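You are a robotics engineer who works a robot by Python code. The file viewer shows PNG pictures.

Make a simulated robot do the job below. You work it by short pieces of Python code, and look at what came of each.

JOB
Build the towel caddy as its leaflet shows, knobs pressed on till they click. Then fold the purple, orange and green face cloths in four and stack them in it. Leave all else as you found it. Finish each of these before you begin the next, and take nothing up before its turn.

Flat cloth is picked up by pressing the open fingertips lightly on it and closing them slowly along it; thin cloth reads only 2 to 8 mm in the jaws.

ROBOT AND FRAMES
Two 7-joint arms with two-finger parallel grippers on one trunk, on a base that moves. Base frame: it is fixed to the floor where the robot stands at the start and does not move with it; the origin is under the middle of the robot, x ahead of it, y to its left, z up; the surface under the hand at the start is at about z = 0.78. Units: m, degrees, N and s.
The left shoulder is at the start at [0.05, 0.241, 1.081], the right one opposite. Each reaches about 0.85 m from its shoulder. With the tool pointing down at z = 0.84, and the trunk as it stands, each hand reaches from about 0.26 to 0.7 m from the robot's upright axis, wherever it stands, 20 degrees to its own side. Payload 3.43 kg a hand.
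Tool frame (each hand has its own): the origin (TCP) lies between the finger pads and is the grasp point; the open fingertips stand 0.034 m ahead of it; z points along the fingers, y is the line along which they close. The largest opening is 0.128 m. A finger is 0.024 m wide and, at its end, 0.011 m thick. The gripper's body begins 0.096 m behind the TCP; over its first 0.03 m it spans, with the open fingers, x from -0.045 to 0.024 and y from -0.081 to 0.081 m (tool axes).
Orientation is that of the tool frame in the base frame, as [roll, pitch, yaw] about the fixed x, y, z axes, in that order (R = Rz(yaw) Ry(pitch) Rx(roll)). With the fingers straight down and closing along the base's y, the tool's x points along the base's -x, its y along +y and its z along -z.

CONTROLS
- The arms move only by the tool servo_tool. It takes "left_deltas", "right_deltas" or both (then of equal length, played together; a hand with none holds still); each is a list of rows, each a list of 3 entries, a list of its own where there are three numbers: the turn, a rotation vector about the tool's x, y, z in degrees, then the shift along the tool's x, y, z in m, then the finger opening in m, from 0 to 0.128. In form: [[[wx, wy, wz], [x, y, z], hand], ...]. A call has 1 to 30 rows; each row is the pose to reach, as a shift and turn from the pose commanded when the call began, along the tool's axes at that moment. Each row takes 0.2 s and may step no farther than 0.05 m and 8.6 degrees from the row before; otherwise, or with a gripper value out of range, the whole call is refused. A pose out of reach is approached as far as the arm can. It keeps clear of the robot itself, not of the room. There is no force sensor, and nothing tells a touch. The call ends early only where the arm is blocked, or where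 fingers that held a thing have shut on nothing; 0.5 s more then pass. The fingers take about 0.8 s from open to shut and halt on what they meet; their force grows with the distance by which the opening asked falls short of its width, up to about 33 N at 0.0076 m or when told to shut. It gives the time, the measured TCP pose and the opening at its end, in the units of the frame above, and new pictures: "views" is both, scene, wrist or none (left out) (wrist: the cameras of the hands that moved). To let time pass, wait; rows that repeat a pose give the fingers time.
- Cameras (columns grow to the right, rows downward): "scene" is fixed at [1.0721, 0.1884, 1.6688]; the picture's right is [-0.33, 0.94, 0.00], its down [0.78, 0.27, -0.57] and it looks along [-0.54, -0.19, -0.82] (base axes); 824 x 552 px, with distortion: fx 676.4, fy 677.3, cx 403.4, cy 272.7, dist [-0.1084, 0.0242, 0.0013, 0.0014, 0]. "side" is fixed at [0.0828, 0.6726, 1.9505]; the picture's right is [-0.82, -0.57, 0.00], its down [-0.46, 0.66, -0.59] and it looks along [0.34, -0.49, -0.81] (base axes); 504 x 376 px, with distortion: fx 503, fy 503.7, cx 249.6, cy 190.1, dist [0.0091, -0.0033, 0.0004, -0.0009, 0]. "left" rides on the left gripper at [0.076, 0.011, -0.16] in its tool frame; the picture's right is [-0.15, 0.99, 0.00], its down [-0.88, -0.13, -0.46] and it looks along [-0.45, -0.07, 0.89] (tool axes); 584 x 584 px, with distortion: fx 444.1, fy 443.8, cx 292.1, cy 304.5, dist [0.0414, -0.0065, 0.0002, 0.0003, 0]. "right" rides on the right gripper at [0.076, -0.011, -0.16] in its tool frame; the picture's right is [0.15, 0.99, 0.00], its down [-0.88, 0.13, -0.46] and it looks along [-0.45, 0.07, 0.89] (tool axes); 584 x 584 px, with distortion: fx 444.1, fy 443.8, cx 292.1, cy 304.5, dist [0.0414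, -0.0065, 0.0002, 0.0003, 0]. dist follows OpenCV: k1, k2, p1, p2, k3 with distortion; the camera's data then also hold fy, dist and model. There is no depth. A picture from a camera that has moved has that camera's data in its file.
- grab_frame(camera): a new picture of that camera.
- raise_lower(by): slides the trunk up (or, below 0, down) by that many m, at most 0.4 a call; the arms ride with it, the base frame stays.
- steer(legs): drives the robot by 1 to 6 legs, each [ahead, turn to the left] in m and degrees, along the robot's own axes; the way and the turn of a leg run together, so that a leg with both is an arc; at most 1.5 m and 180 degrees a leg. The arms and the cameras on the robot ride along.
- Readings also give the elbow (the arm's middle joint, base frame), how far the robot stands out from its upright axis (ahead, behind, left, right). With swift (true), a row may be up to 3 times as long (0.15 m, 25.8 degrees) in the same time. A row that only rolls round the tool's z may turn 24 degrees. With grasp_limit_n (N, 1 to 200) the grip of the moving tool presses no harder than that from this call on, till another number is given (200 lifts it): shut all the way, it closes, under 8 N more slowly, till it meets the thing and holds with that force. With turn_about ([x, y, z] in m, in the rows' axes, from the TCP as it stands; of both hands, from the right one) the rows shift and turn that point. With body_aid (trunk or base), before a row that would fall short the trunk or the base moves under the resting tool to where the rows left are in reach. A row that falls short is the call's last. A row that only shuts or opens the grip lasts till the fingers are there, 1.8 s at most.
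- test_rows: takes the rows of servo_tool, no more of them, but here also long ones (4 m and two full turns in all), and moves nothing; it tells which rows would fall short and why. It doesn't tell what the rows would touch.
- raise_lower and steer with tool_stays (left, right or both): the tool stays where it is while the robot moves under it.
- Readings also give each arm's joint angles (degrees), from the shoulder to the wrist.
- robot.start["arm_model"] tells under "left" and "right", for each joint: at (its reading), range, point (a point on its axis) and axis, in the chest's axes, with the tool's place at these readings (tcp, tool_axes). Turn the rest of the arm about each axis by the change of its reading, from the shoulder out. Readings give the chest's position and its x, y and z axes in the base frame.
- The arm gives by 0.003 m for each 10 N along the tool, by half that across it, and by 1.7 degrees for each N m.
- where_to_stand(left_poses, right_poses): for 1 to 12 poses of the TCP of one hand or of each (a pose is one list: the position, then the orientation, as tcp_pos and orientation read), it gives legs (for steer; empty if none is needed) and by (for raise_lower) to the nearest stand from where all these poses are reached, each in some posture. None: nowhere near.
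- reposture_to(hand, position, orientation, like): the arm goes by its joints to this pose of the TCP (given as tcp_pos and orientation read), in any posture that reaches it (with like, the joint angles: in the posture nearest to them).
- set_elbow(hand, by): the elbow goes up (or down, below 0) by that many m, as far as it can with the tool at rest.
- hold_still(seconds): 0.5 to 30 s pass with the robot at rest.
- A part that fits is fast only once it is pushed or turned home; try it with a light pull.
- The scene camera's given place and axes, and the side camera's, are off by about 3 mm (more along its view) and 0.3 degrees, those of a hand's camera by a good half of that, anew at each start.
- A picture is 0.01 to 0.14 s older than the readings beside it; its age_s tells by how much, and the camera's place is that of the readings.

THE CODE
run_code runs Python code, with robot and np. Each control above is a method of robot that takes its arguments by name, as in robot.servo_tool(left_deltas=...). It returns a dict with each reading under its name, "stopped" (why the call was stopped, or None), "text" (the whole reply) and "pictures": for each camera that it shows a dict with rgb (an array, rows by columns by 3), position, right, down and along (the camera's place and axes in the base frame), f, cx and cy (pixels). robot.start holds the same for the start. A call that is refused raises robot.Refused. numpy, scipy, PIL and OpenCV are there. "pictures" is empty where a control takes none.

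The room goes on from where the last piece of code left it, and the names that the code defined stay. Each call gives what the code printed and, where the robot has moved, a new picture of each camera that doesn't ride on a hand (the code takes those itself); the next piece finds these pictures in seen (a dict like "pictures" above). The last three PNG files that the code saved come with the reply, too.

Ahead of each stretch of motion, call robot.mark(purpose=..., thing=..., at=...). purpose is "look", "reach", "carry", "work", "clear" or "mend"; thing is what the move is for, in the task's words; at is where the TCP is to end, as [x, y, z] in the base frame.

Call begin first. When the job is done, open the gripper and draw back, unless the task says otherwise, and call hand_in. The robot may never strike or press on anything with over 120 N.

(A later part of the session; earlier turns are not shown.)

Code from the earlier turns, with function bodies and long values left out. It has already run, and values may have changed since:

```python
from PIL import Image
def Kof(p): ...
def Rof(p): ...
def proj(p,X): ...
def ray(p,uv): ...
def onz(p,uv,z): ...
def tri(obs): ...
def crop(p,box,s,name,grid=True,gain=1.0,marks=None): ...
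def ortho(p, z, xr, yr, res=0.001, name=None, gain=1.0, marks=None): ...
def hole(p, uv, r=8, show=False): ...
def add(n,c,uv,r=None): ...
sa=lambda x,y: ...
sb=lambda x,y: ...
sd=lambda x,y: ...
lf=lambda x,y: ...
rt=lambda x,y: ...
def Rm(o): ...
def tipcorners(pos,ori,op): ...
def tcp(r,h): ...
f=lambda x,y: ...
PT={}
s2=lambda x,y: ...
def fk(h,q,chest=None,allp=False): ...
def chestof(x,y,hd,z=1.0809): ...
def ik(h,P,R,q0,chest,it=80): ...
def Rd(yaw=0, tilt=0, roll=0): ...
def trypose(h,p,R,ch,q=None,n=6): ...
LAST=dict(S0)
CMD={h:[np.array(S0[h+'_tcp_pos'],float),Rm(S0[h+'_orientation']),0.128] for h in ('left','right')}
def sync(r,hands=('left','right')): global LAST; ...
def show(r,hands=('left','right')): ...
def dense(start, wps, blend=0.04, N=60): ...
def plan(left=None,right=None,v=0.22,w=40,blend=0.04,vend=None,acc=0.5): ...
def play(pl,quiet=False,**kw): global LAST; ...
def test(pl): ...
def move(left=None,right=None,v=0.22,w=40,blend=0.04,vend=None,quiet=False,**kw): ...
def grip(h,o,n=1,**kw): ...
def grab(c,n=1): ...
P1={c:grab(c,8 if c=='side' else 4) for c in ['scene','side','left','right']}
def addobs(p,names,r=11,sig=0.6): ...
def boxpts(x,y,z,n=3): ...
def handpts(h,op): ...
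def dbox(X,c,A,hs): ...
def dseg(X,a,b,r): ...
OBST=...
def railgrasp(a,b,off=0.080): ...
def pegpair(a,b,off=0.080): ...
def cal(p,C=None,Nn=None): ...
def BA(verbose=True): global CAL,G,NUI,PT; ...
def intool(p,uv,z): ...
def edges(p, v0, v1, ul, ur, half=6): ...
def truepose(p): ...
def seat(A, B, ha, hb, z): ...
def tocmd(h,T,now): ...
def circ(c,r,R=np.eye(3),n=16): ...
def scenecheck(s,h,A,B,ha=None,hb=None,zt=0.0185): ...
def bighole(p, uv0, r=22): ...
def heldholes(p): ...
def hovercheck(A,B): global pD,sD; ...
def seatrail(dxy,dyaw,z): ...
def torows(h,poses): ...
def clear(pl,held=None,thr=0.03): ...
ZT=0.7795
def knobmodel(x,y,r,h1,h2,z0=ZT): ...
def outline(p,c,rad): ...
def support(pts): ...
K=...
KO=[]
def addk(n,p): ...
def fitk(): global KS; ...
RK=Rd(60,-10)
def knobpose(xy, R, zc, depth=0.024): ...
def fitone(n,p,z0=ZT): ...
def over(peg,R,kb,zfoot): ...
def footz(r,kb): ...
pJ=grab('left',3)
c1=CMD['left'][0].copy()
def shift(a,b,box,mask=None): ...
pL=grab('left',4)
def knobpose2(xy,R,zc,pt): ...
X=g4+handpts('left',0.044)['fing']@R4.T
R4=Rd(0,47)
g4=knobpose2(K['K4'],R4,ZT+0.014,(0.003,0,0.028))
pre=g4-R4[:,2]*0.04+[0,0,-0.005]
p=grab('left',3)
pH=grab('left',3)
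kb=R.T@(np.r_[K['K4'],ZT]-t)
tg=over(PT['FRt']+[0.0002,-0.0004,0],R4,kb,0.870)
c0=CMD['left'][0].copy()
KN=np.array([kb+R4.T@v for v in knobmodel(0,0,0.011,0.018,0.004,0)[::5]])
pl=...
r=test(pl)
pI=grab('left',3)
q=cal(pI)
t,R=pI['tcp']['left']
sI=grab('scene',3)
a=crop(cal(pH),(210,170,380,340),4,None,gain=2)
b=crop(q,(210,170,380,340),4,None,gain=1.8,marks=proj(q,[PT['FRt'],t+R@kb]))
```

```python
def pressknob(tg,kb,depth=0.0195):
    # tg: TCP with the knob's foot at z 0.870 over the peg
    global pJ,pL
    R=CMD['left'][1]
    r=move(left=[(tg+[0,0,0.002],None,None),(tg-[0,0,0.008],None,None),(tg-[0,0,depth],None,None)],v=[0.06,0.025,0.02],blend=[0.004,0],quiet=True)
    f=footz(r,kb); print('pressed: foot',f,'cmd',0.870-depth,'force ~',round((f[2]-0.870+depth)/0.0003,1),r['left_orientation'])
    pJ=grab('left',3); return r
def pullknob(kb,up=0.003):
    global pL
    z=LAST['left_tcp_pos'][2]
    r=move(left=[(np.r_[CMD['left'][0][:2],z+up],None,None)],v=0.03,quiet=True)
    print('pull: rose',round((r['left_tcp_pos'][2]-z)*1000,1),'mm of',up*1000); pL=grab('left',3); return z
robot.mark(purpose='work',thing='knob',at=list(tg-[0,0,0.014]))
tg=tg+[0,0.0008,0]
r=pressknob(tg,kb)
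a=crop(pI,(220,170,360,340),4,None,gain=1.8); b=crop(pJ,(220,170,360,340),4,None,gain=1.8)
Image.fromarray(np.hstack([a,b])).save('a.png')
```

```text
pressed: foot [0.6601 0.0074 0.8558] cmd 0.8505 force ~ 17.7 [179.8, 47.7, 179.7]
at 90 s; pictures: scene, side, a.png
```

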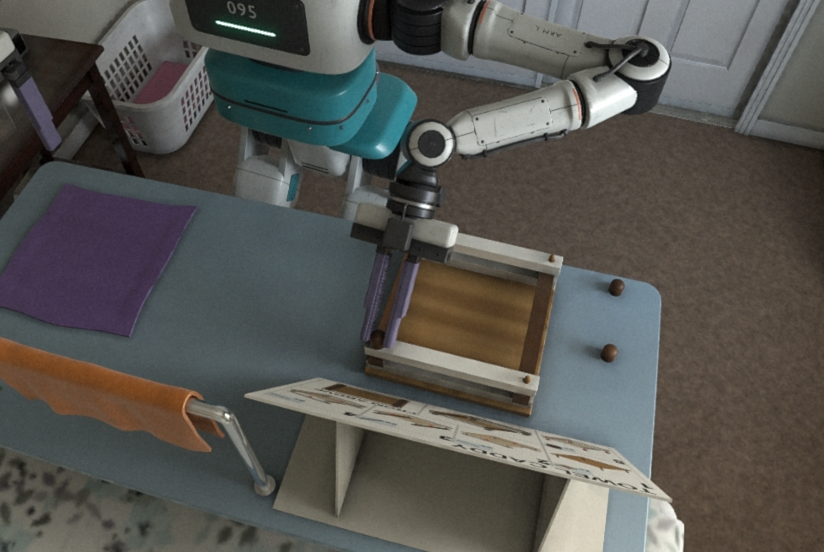

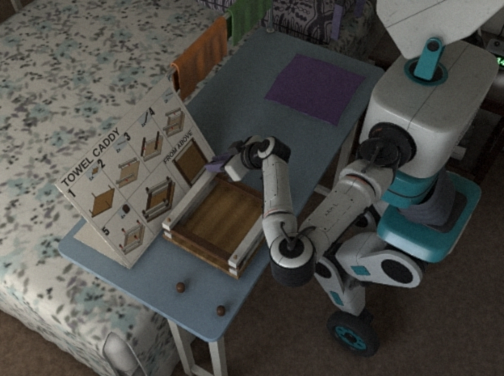

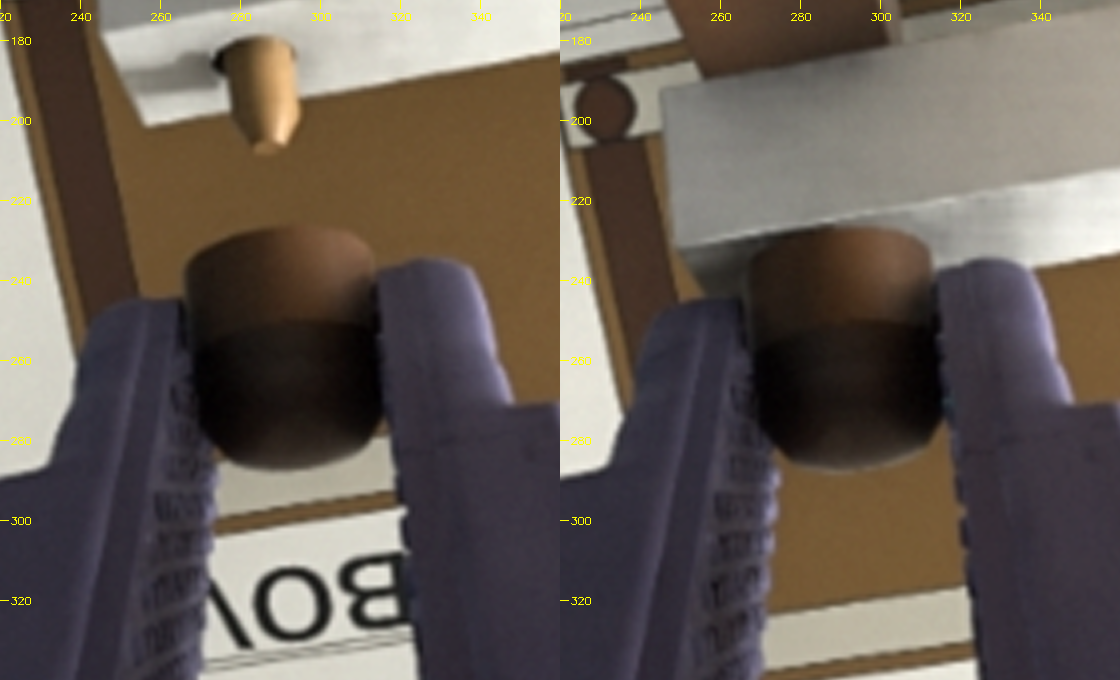

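```python
z0=pullknob(kb,0.0035)
print('knob',shift(pJ,pL,(275,235,305,280)),'rail',shift(pJ,pL,(243,185,300,222)))
a=crop(pJ,(220,170,360,340),4,None,gain=1.8); b=crop(pL,(220,170,360,340),4,None,gain=1.8)
Image.fromarray(np.hstack([a,b])).save('a.png')
```

```text
pull: rose 1.2 mm of 3.5
knob (array([ 0.06, -0.17]), 0.996) rail (array([0.16, 0.45]), 0.993)
at 91 s; pictures: scene, side, a.png
```

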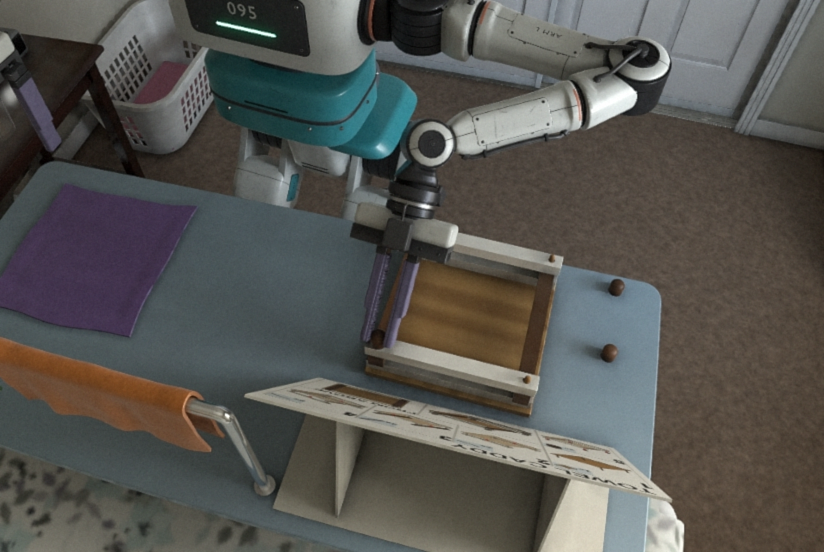

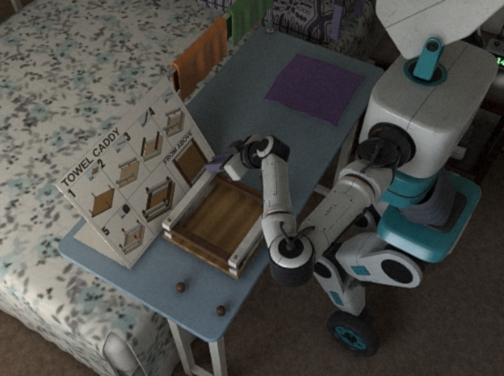

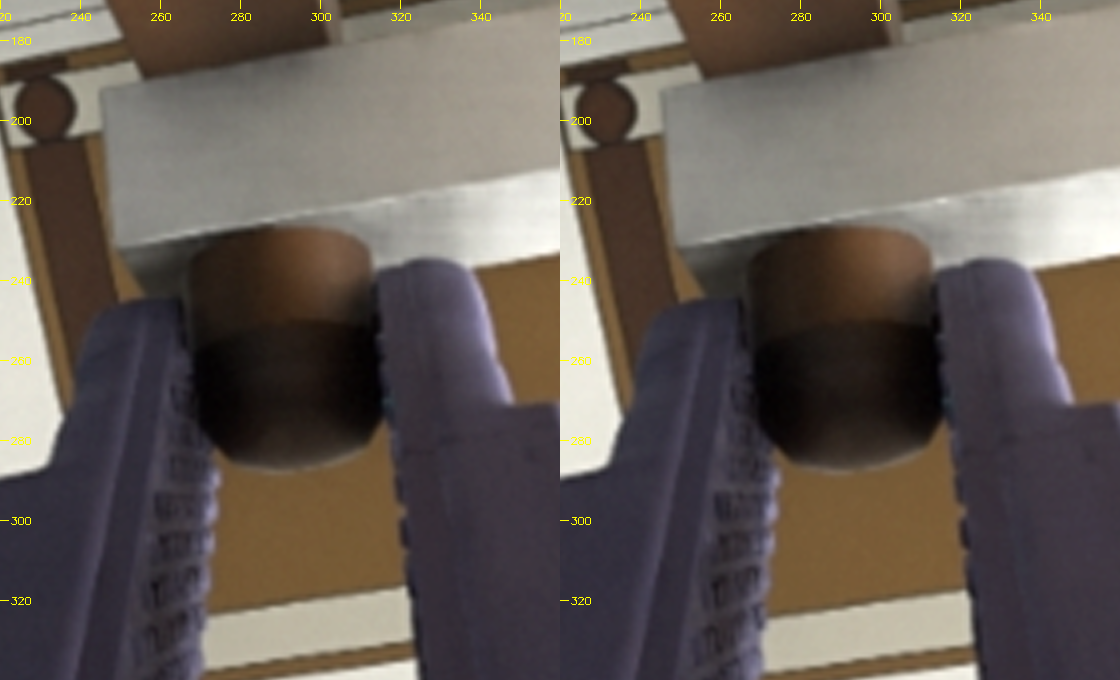

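```python
c0=np.r_[CMD['left'][0][:2],z0+0.0005]
robot.mark(purpose='clear',thing='knob',at=[*c0[:2],0.93])
play({'left':[(c0,R4,0.0),(c0,R4,0.044),(c0,R4,0.044)]},quiet=True)
sN=grab('scene',4)
print('base corner FL shift px',shift(P1['scene'],sN,(515,406,536,420)),'NL',shift(sI,sN,(540,248,566,275)))
RK=Rd(45,0)
gk=knobpose(K['K2'],RK,ZT+0.015); print(gk)
pl=plan(left=[(c0+[-0.008,0,0.045],None,None),((0.57,0.22,0.945),Rd(32,14),None),(gk+[0,-0.005,0.09],RK,None),(gk,RK,0.042)],v=[0.15,0.22,0.22,0.13],blend=[0.02,0.07,0.035])
assert clear(pl)>0.02
r=test(pl); assert 'every row' in r['text']
robot.mark(purpose='reach',thing='knob',at=list(gk))
play(pl)
pG=grab('left',3); k=fitone('K2',pG)
```

```text
base corner FL shift px (array([ 0.32, -0.01]), 0.804) NL (array([-0.01,  0.01]), 0.999)
[0.5317 0.3191 0.8185]
left clearances {('fing', 'pegs'): (0.018, 0), ('fing', 'table'): (0.003, 13)}
rows 14 every row is in reach
rows 14 t 95.2 stopped None
  left [0.532  0.3191 0.8175] [-179.9, -0.3, -135.2] op 0.0438 err mm [ 0.3  0.  -1. ] deg [-0.28  0.14 -0.2 ] q [83.7, 96.7, -89.6, 83.1, -88.3, 84.5, -147.0] el [0.244, 0.24, 1.083]
K2 fit [0.5312 0.3177] shift mm [-0.4612 -1.3857] rms 0.8897386554039303
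at 95 s; pictures: scene, side, a.png
```

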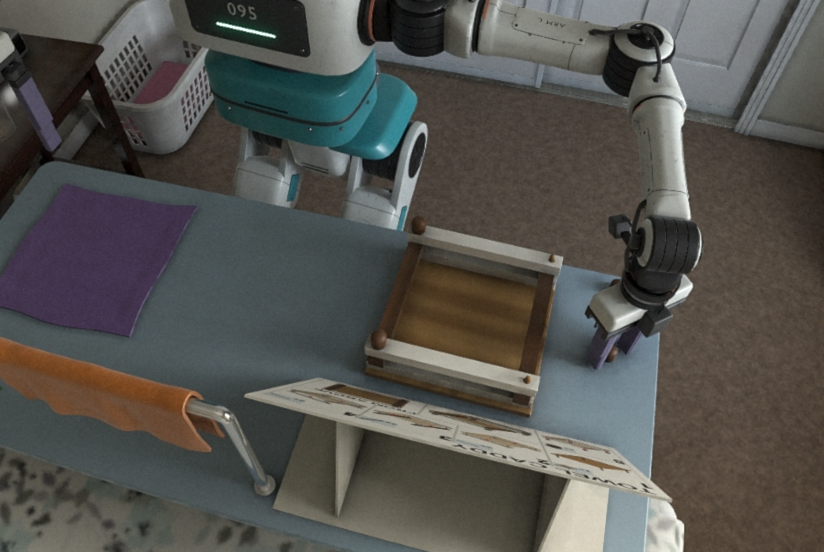

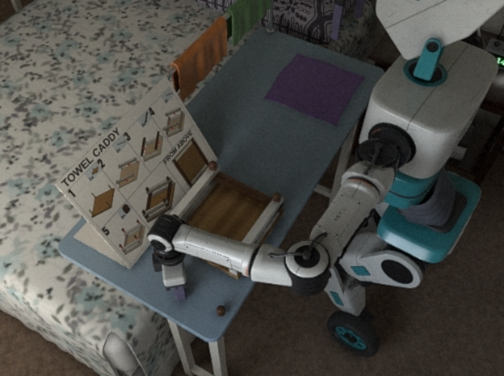

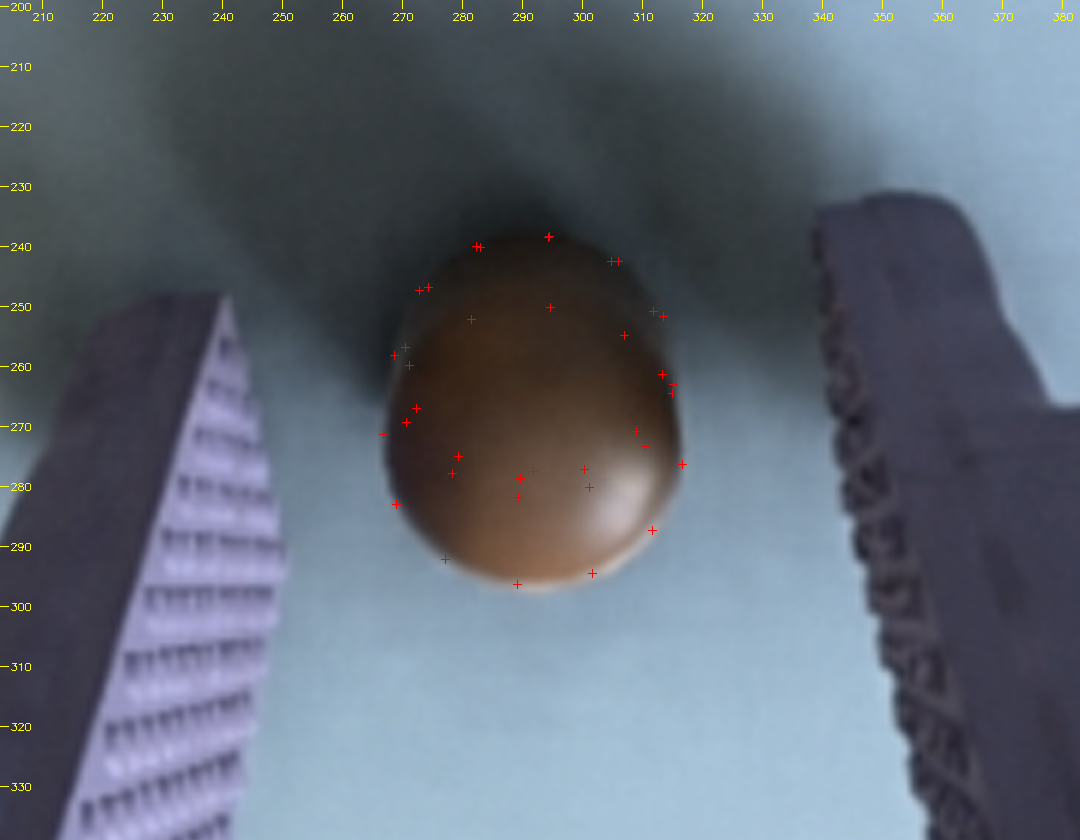

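```python
def fetchknob(k,peg,off,via):
    global kb,tg,pI,sI,pH
    grip('left',0.0,quiet=True); assert 0.018<LAST['left_opening']<0.023
    pH=grab('left',2); t,R=pH['tcp']['left']
    kb=R.T@(np.r_[k,ZT]-t); print('knob foot in tool',kb); kb[1]=0
    Rc=CMD['left'][1]; tg=over(PT[peg]+[*off,0],Rc,kb,0.870); c0=CMD['left'][0].copy()
    KN=np.array([kb+Rc.T@v for v in knobmodel(0,0,0.011,0.018,0.004,0)[::5]])
    pl=plan(left=[(c0+via,None,None),(tg+[0,0,0.022],None,None),(tg+[0,0,0.004],None,None)],v=[0.2,0.2,0.08],blend=[0.04,0.015])
    assert clear(pl,KN)>0.015
    r=test(pl); assert 'every row' in r['text']
    robot.mark(purpose='carry',thing='knob',at=list(tg-[0,0,0.014]))
    play(pl)
    pI=grab('left',3); q=cal(pI); t,R=pI['tcp']['left']; sI=grab('scene',3); s=cal(sI); uv=proj(s,PT[peg])[0].astype(int)
    a=crop(q,(210,170,380,340),4,None,gain=1.8,marks=proj(q,[PT[peg],t+R@kb]))
    b=crop(s,(uv[0]-34,uv[1]-40,uv[0]+34,uv[1]+28),10,None,gain=1.6,marks=proj(s,[PT[peg],np.r_[PT[peg][:2],(t+R@kb)[2]+0.018]]))
    Image.fromarray(np.hstack([a,b])).save('a.png')
fetchknob(k,'FLt',(0.0002,-0.0011),np.array([0.005,-0.005,0.105]))
```

```text
knob foot in tool [ 0.0013 -0.0004  0.0386]
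left clearances {('fing', 'pegs'): (0.015, 8), ('fing', 'table'): (0.009, 0), ('held', 'pegs'): (0.011, 8), ('held', 'table'): (0.005, 0)}
rows 9 every row is in reach
rows 9 t 98.5 stopped None
  left [0.6501 0.2114 0.9126] [-179.9, -0.2, -134.8] op 0.021 err mm [ 0.1  0.7 -0. ] deg [-0.21  0.07  0.2 ] q [94.7, 75.7, -83.5, 79.3, -90.6, 101.1, -129.2] el [0.355, 0.221, 1.091]
at 98 s; pictures: scene, side, a.png
```

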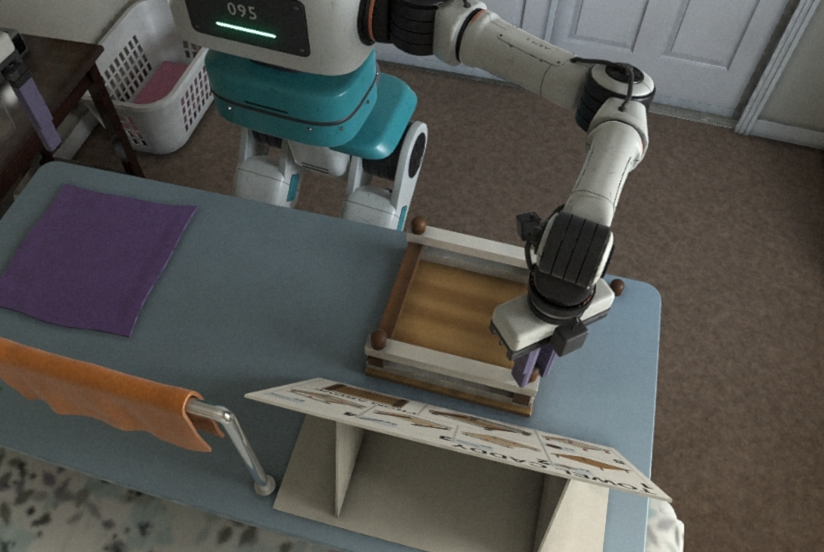

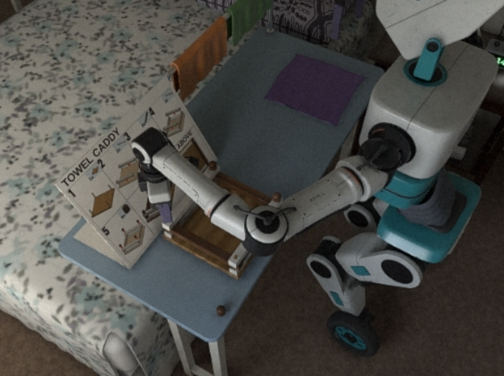

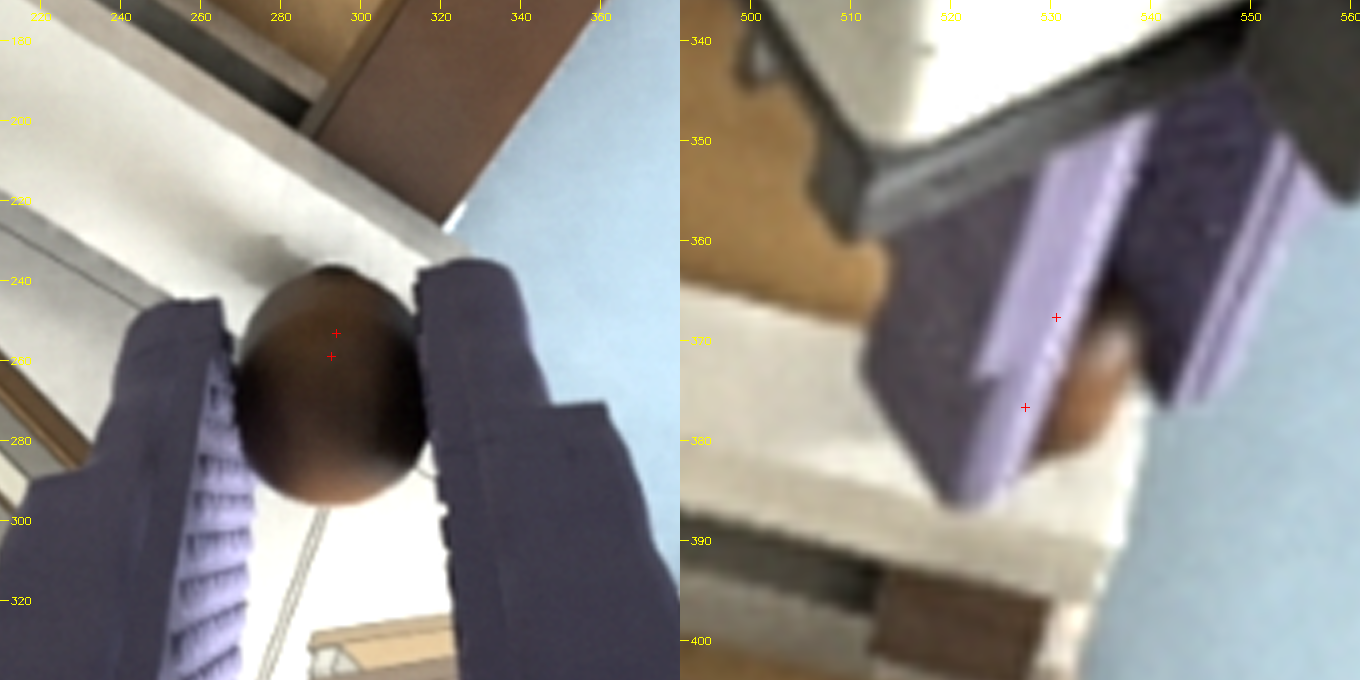

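```python
robot.mark(purpose='work',thing='knob',at=list(tg-[0,0,0.014]))
tg=tg+[0,-0.0004,0]
r=pressknob(tg,kb,0.0195)
if footz(r,kb)[2]<0.858:
    z0=pullknob(kb,0.0035)
    print('slip',shift(pI,pJ,(278,250,306,290)),'pull: rail',shift(pJ,pL,(280,170,350,228)))
Image.fromarray(np.hstack([crop(x,(230,170,360,320),3.5,None,gain=1.6) for x in (pI,pJ,pL)])).save('a.png')
```

```text
pressed: foot [0.6486 0.2107 0.8561] cmd 0.8505 force ~ 18.6 [-180.0, 0.0, -134.8]
pull: rose 1.0 mm of 3.5
slip (array([ 0.17, -1.14]), 0.977) pull: rail (array([0.22, 0.26]), 0.998)
at 101 s; pictures: scene, side, a.png
```

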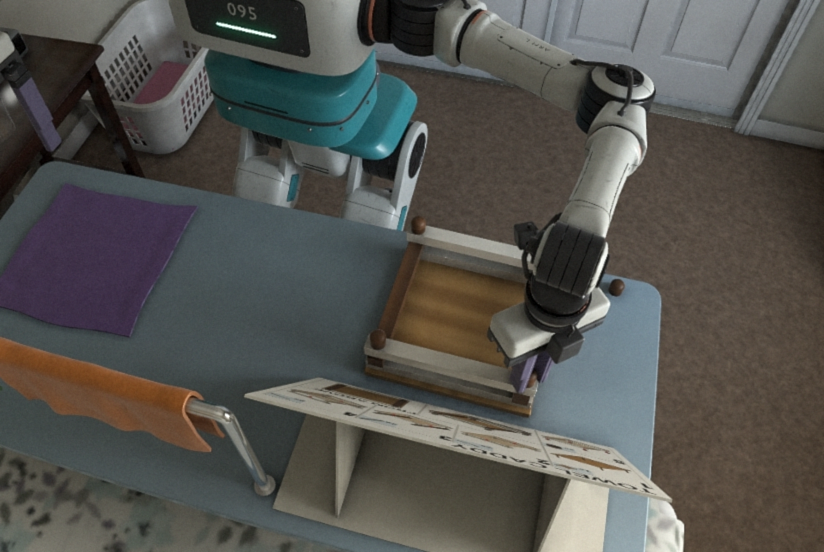

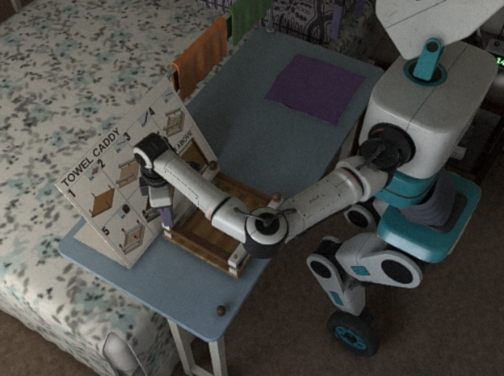

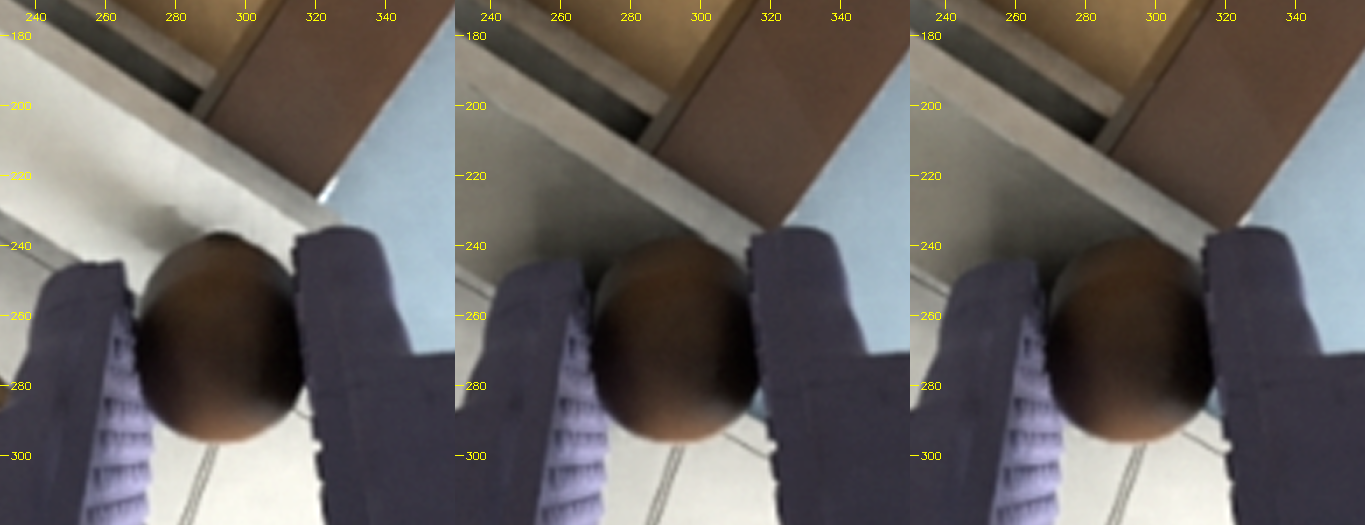

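```python
c0=np.r_[CMD['left'][0][:2],z0+0.0003]
robot.mark(purpose='clear',thing='knob',at=[*c0[:2],0.93])
play({'left':[(c0,RK,0.0),(c0,RK,0.044),(c0,RK,0.044)]},quiet=True)
RK=Rd(58,0)
gk=knobpose(K['K3']+[-0.0003,-0.0012],RK,ZT+0.0155); print(gk)
pl=plan(left=[(c0+[0,0,0.042],None,None),(gk+[0.02,-0.005,0.10],RK,None),(gk,RK,0.042)],v=[0.15,0.22,0.13],blend=[0.018,0.045])
assert clear(pl)>0.02
r=test(pl); assert 'every row' in r['text']
robot.mark(purpose='reach',thing='knob',at=list(gk))
play(pl)
pG=grab('left',3); k=fitone('K3',pG)
import shutil; shutil.copy('a.png','b.png')
assert np.linalg.norm(k-gk[:2])<0.004
fetchknob(k,'NLt',(-0.0002,-0.001),np.array([0.003,-0.005,0.105]))
```

```text
[0.4122 0.3091 0.819 ]
left clearances {('fing', 'pegs'): (0.017, 0), ('fing', 'table'): (0.004, 11)}
rows 12 every row is in reach
rows 12 t 105.0 stopped None
  left [0.412  0.3092 0.8185] [-179.9, -0.1, -122.0] op 0.0438 err mm [-0.2  0.1 -0.5] deg [-0.14 -0.03  0.  ] q [92.5, 118.9, -96.1, 102.1, -91.8, 86.5, -136.7] el [0.127, 0.215, 1.073]
K3 fit [0.4115 0.3094] shift mm [-1.0398 -0.895 ] rms 1.2784298905578453
knob foot in tool [0.0001 0.0006 0.0389]
left clearances {('fing', 'pegs'): (0.016, 7), ('fing', 'table'): (0.009, 0), ('held', 'pegs'): (0.011, 7), ('held', 'table'): (0.005, 0)}
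rows 8 every row is in reach
rows 8 t 108.1 stopped None
  left [0.4448 0.1995 0.9125] [-179.9, -0.1, -122.0] op 0.021 err mm [-0.2  0.2 -0.4] deg [-0.14 -0.03  0.  ] q [79.1, 115.4, -69.4, 119.9, -80.4, 96.8, -114.1] el [0.147, 0.221, 1.109]
at 108 s; pictures: scene, side, b.png, a.png
```

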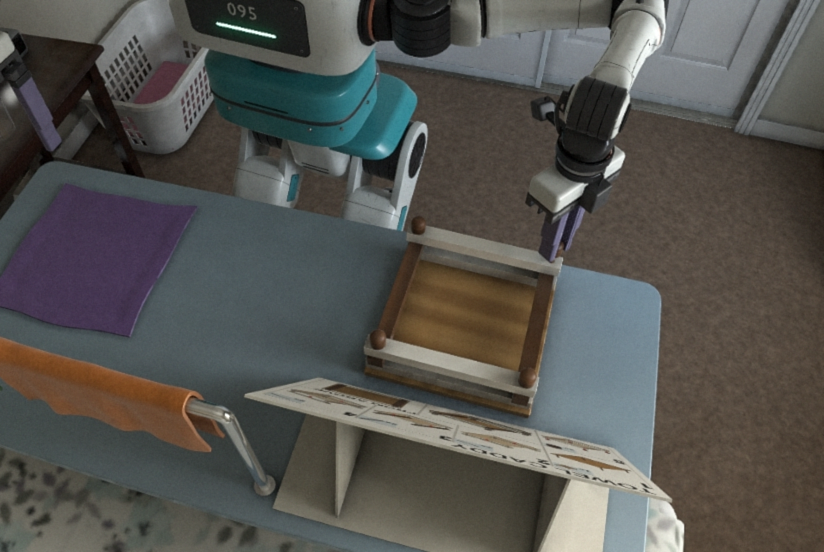

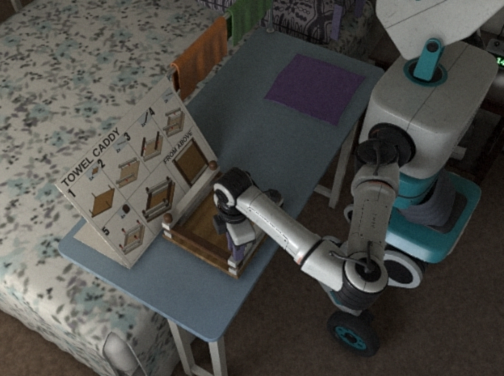

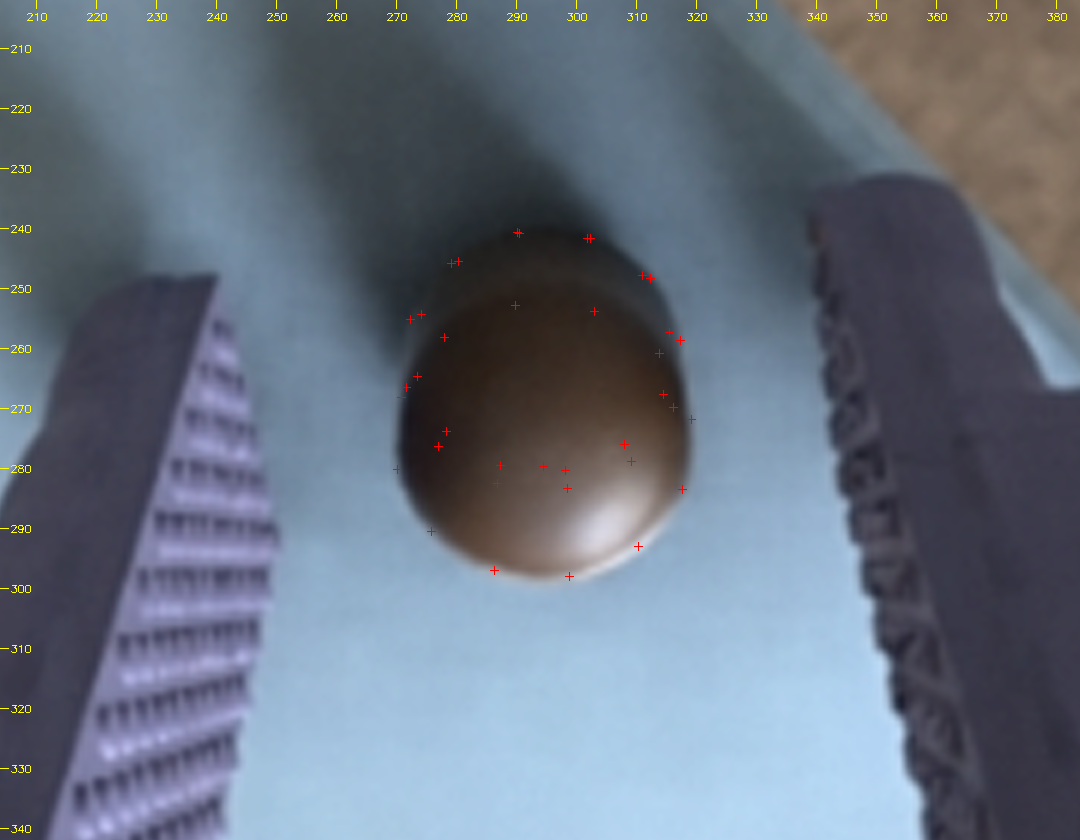

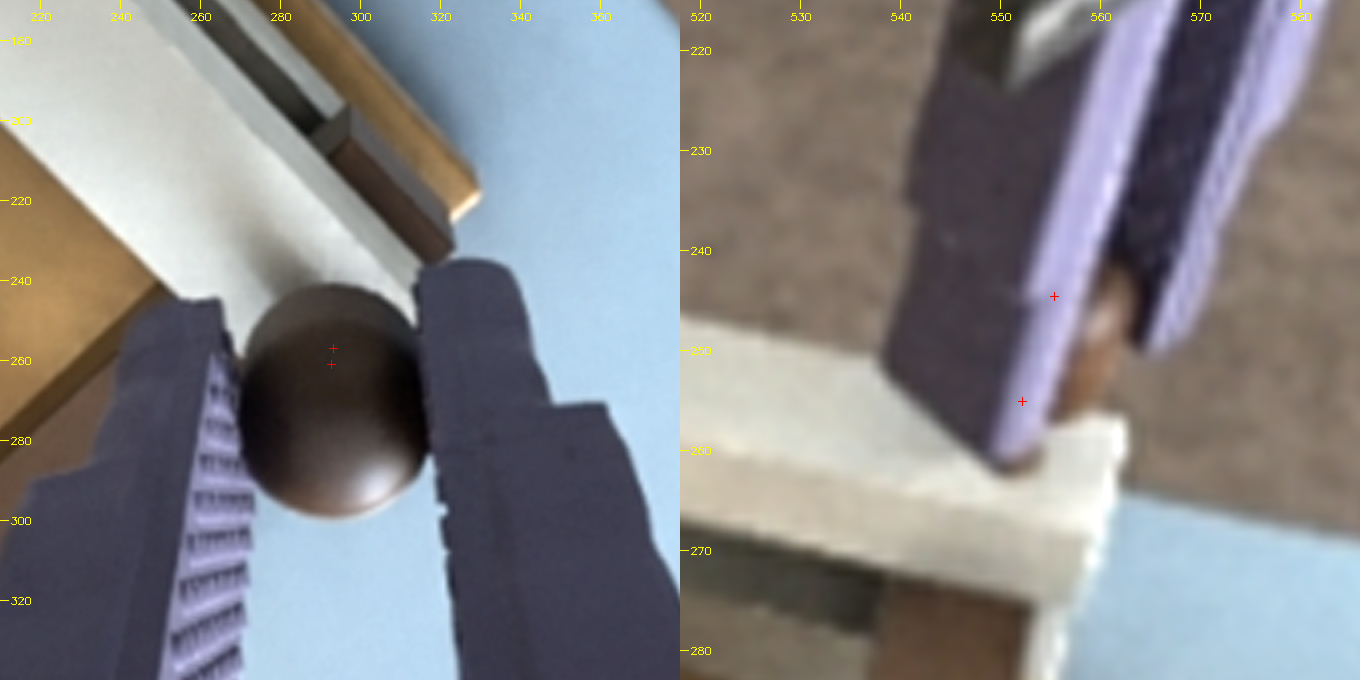

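```python
cn=onz(cal(pI),(330,219),0.7955); u=(PT['NLt']-PT['FRt'])[:2]; u/=np.linalg.norm(u)
print('corner',cn,'corner minus knob foot along/across diagonal',(cn[:2]-footz(LAST,kb)[:2])@u,np.cross(u,cn[:2]-footz(LAST,kb)[:2]))
assert abs(np.cross(u,cn[:2]-footz(LAST,kb)[:2]))<0.0015
robot.mark(purpose='work',thing='knob',at=list(tg-[0,0,0.014]))
r=pressknob(tg,kb,0.0195)
if footz(r,kb)[2]<0.858:
    z0=pullknob(kb,0.0035)
    print('pull: rail',shift(pJ,pL,(270,180,335,232)))
Image.fromarray(np.hstack([crop(x,(230,170,360,320),3.5,None,gain=1.6) for x in (pI,pJ,pL)])).save('a.png')
```

```text
corner [0.4282 0.2163 0.7955] corner minus knob foot along/across diagonal 0.023657599699697614 -0.0015288024281090006
Traceback (most recent call last):
  File "code52", line 4, in <module>
    assert abs(np.cross(u,cn[:2]-footz(LAST,kb)[:2]))<0.0015
           ^^^^^^^^^^^^^^^^^^^^^^^^^^^^^^^^^^^^^^^^^^^^^^^^^
AssertionError
at 108 s; pictures: none, as the robot has not moved
```

```python
robot.mark(purpose='work',thing='knob',at=list(tg-[0,0,0.014]))
tg=tg+[0.0006,0.0006,0]
r=pressknob(tg,kb,0.0195)
if footz(r,kb)[2]<0.858:
    z0=pullknob(kb,0.0035)
    print('pull: rail',shift(pJ,pL,(270,180,335,232)))
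Image.fromarray(np.hstack([crop(x,(230,170,360,320),3.5,None,gain=1.6) for x in (pI,pJ,pL)])).save('a.png')
```

```text
pressed: foot [0.446  0.1995 0.8561] cmd 0.8505 force ~ 18.7 [-179.8, 0.1, -122.0]
pull: rose 1.3 mm of 3.5
pull: rail (array([0.27, 0.09]), 0.995)
at 110 s; pictures: scene, side, a.png
```

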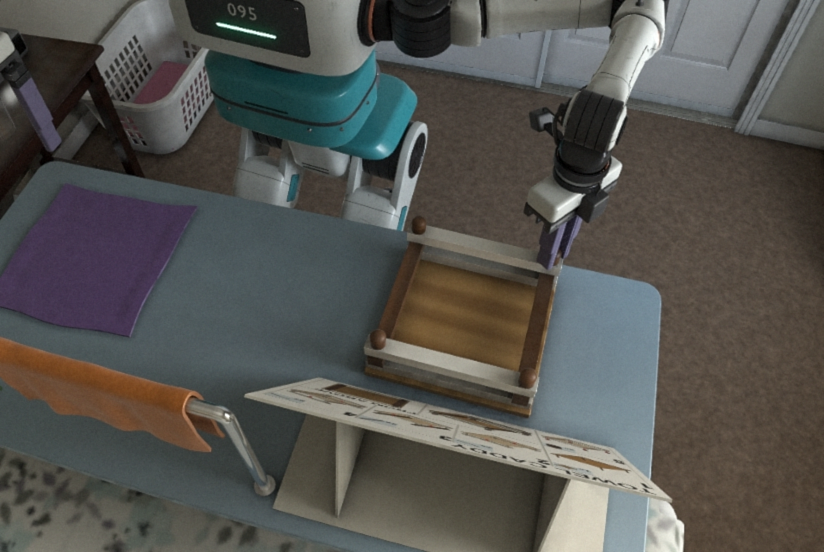

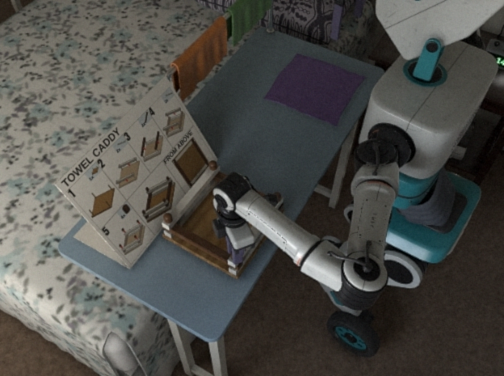

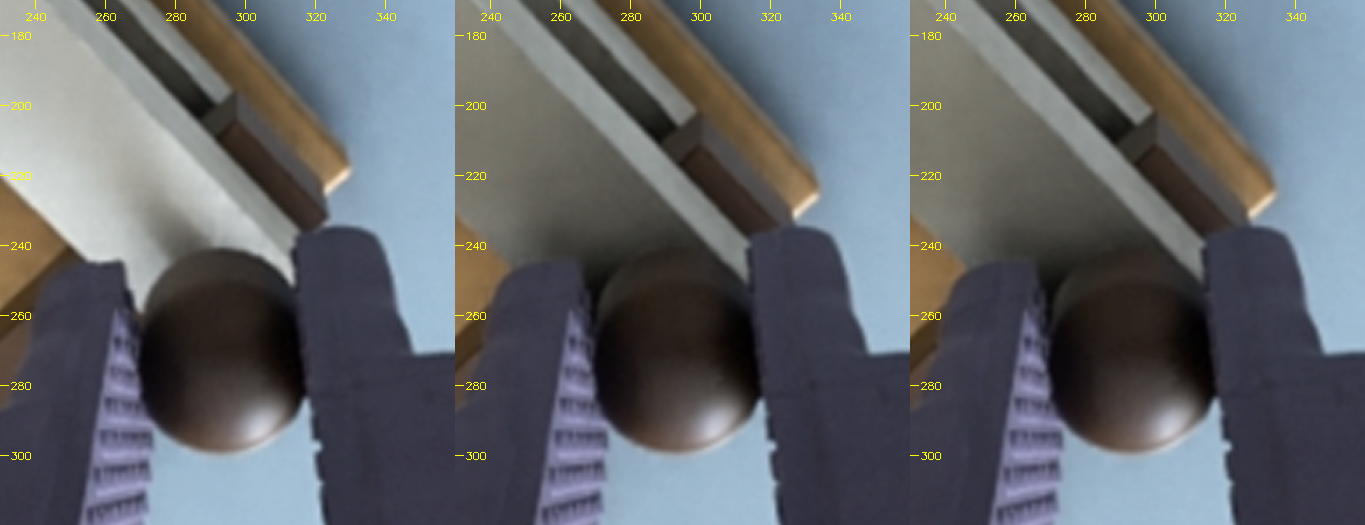

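```python
c0=np.r_[CMD['left'][0][:2],z0+0.0003]
robot.mark(purpose='clear',thing='knob',at=[*c0[:2],0.93])
play({'left':[(c0,RK,0.0),(c0,RK,0.044),(c0,RK,0.044)]},quiet=True)
P2={c:grab(c,6) for c in ['scene','side','right']}
sc,si,rc=[cal(P2[c]) for c in ['scene','side','right']]
ortho(rc,0.7825,(0.43,0.83),(-0.72,-0.32),0.0004,'a.png',gain=1.3)
crop(si,(160,0,300,115),9,'b.png',gain=1.9)
crop(sc,(0,320,260,480),5,'c.png',gain=1.5)
```

```text
at 111 s; pictures: scene, side, a.png, b.png, c.png
```

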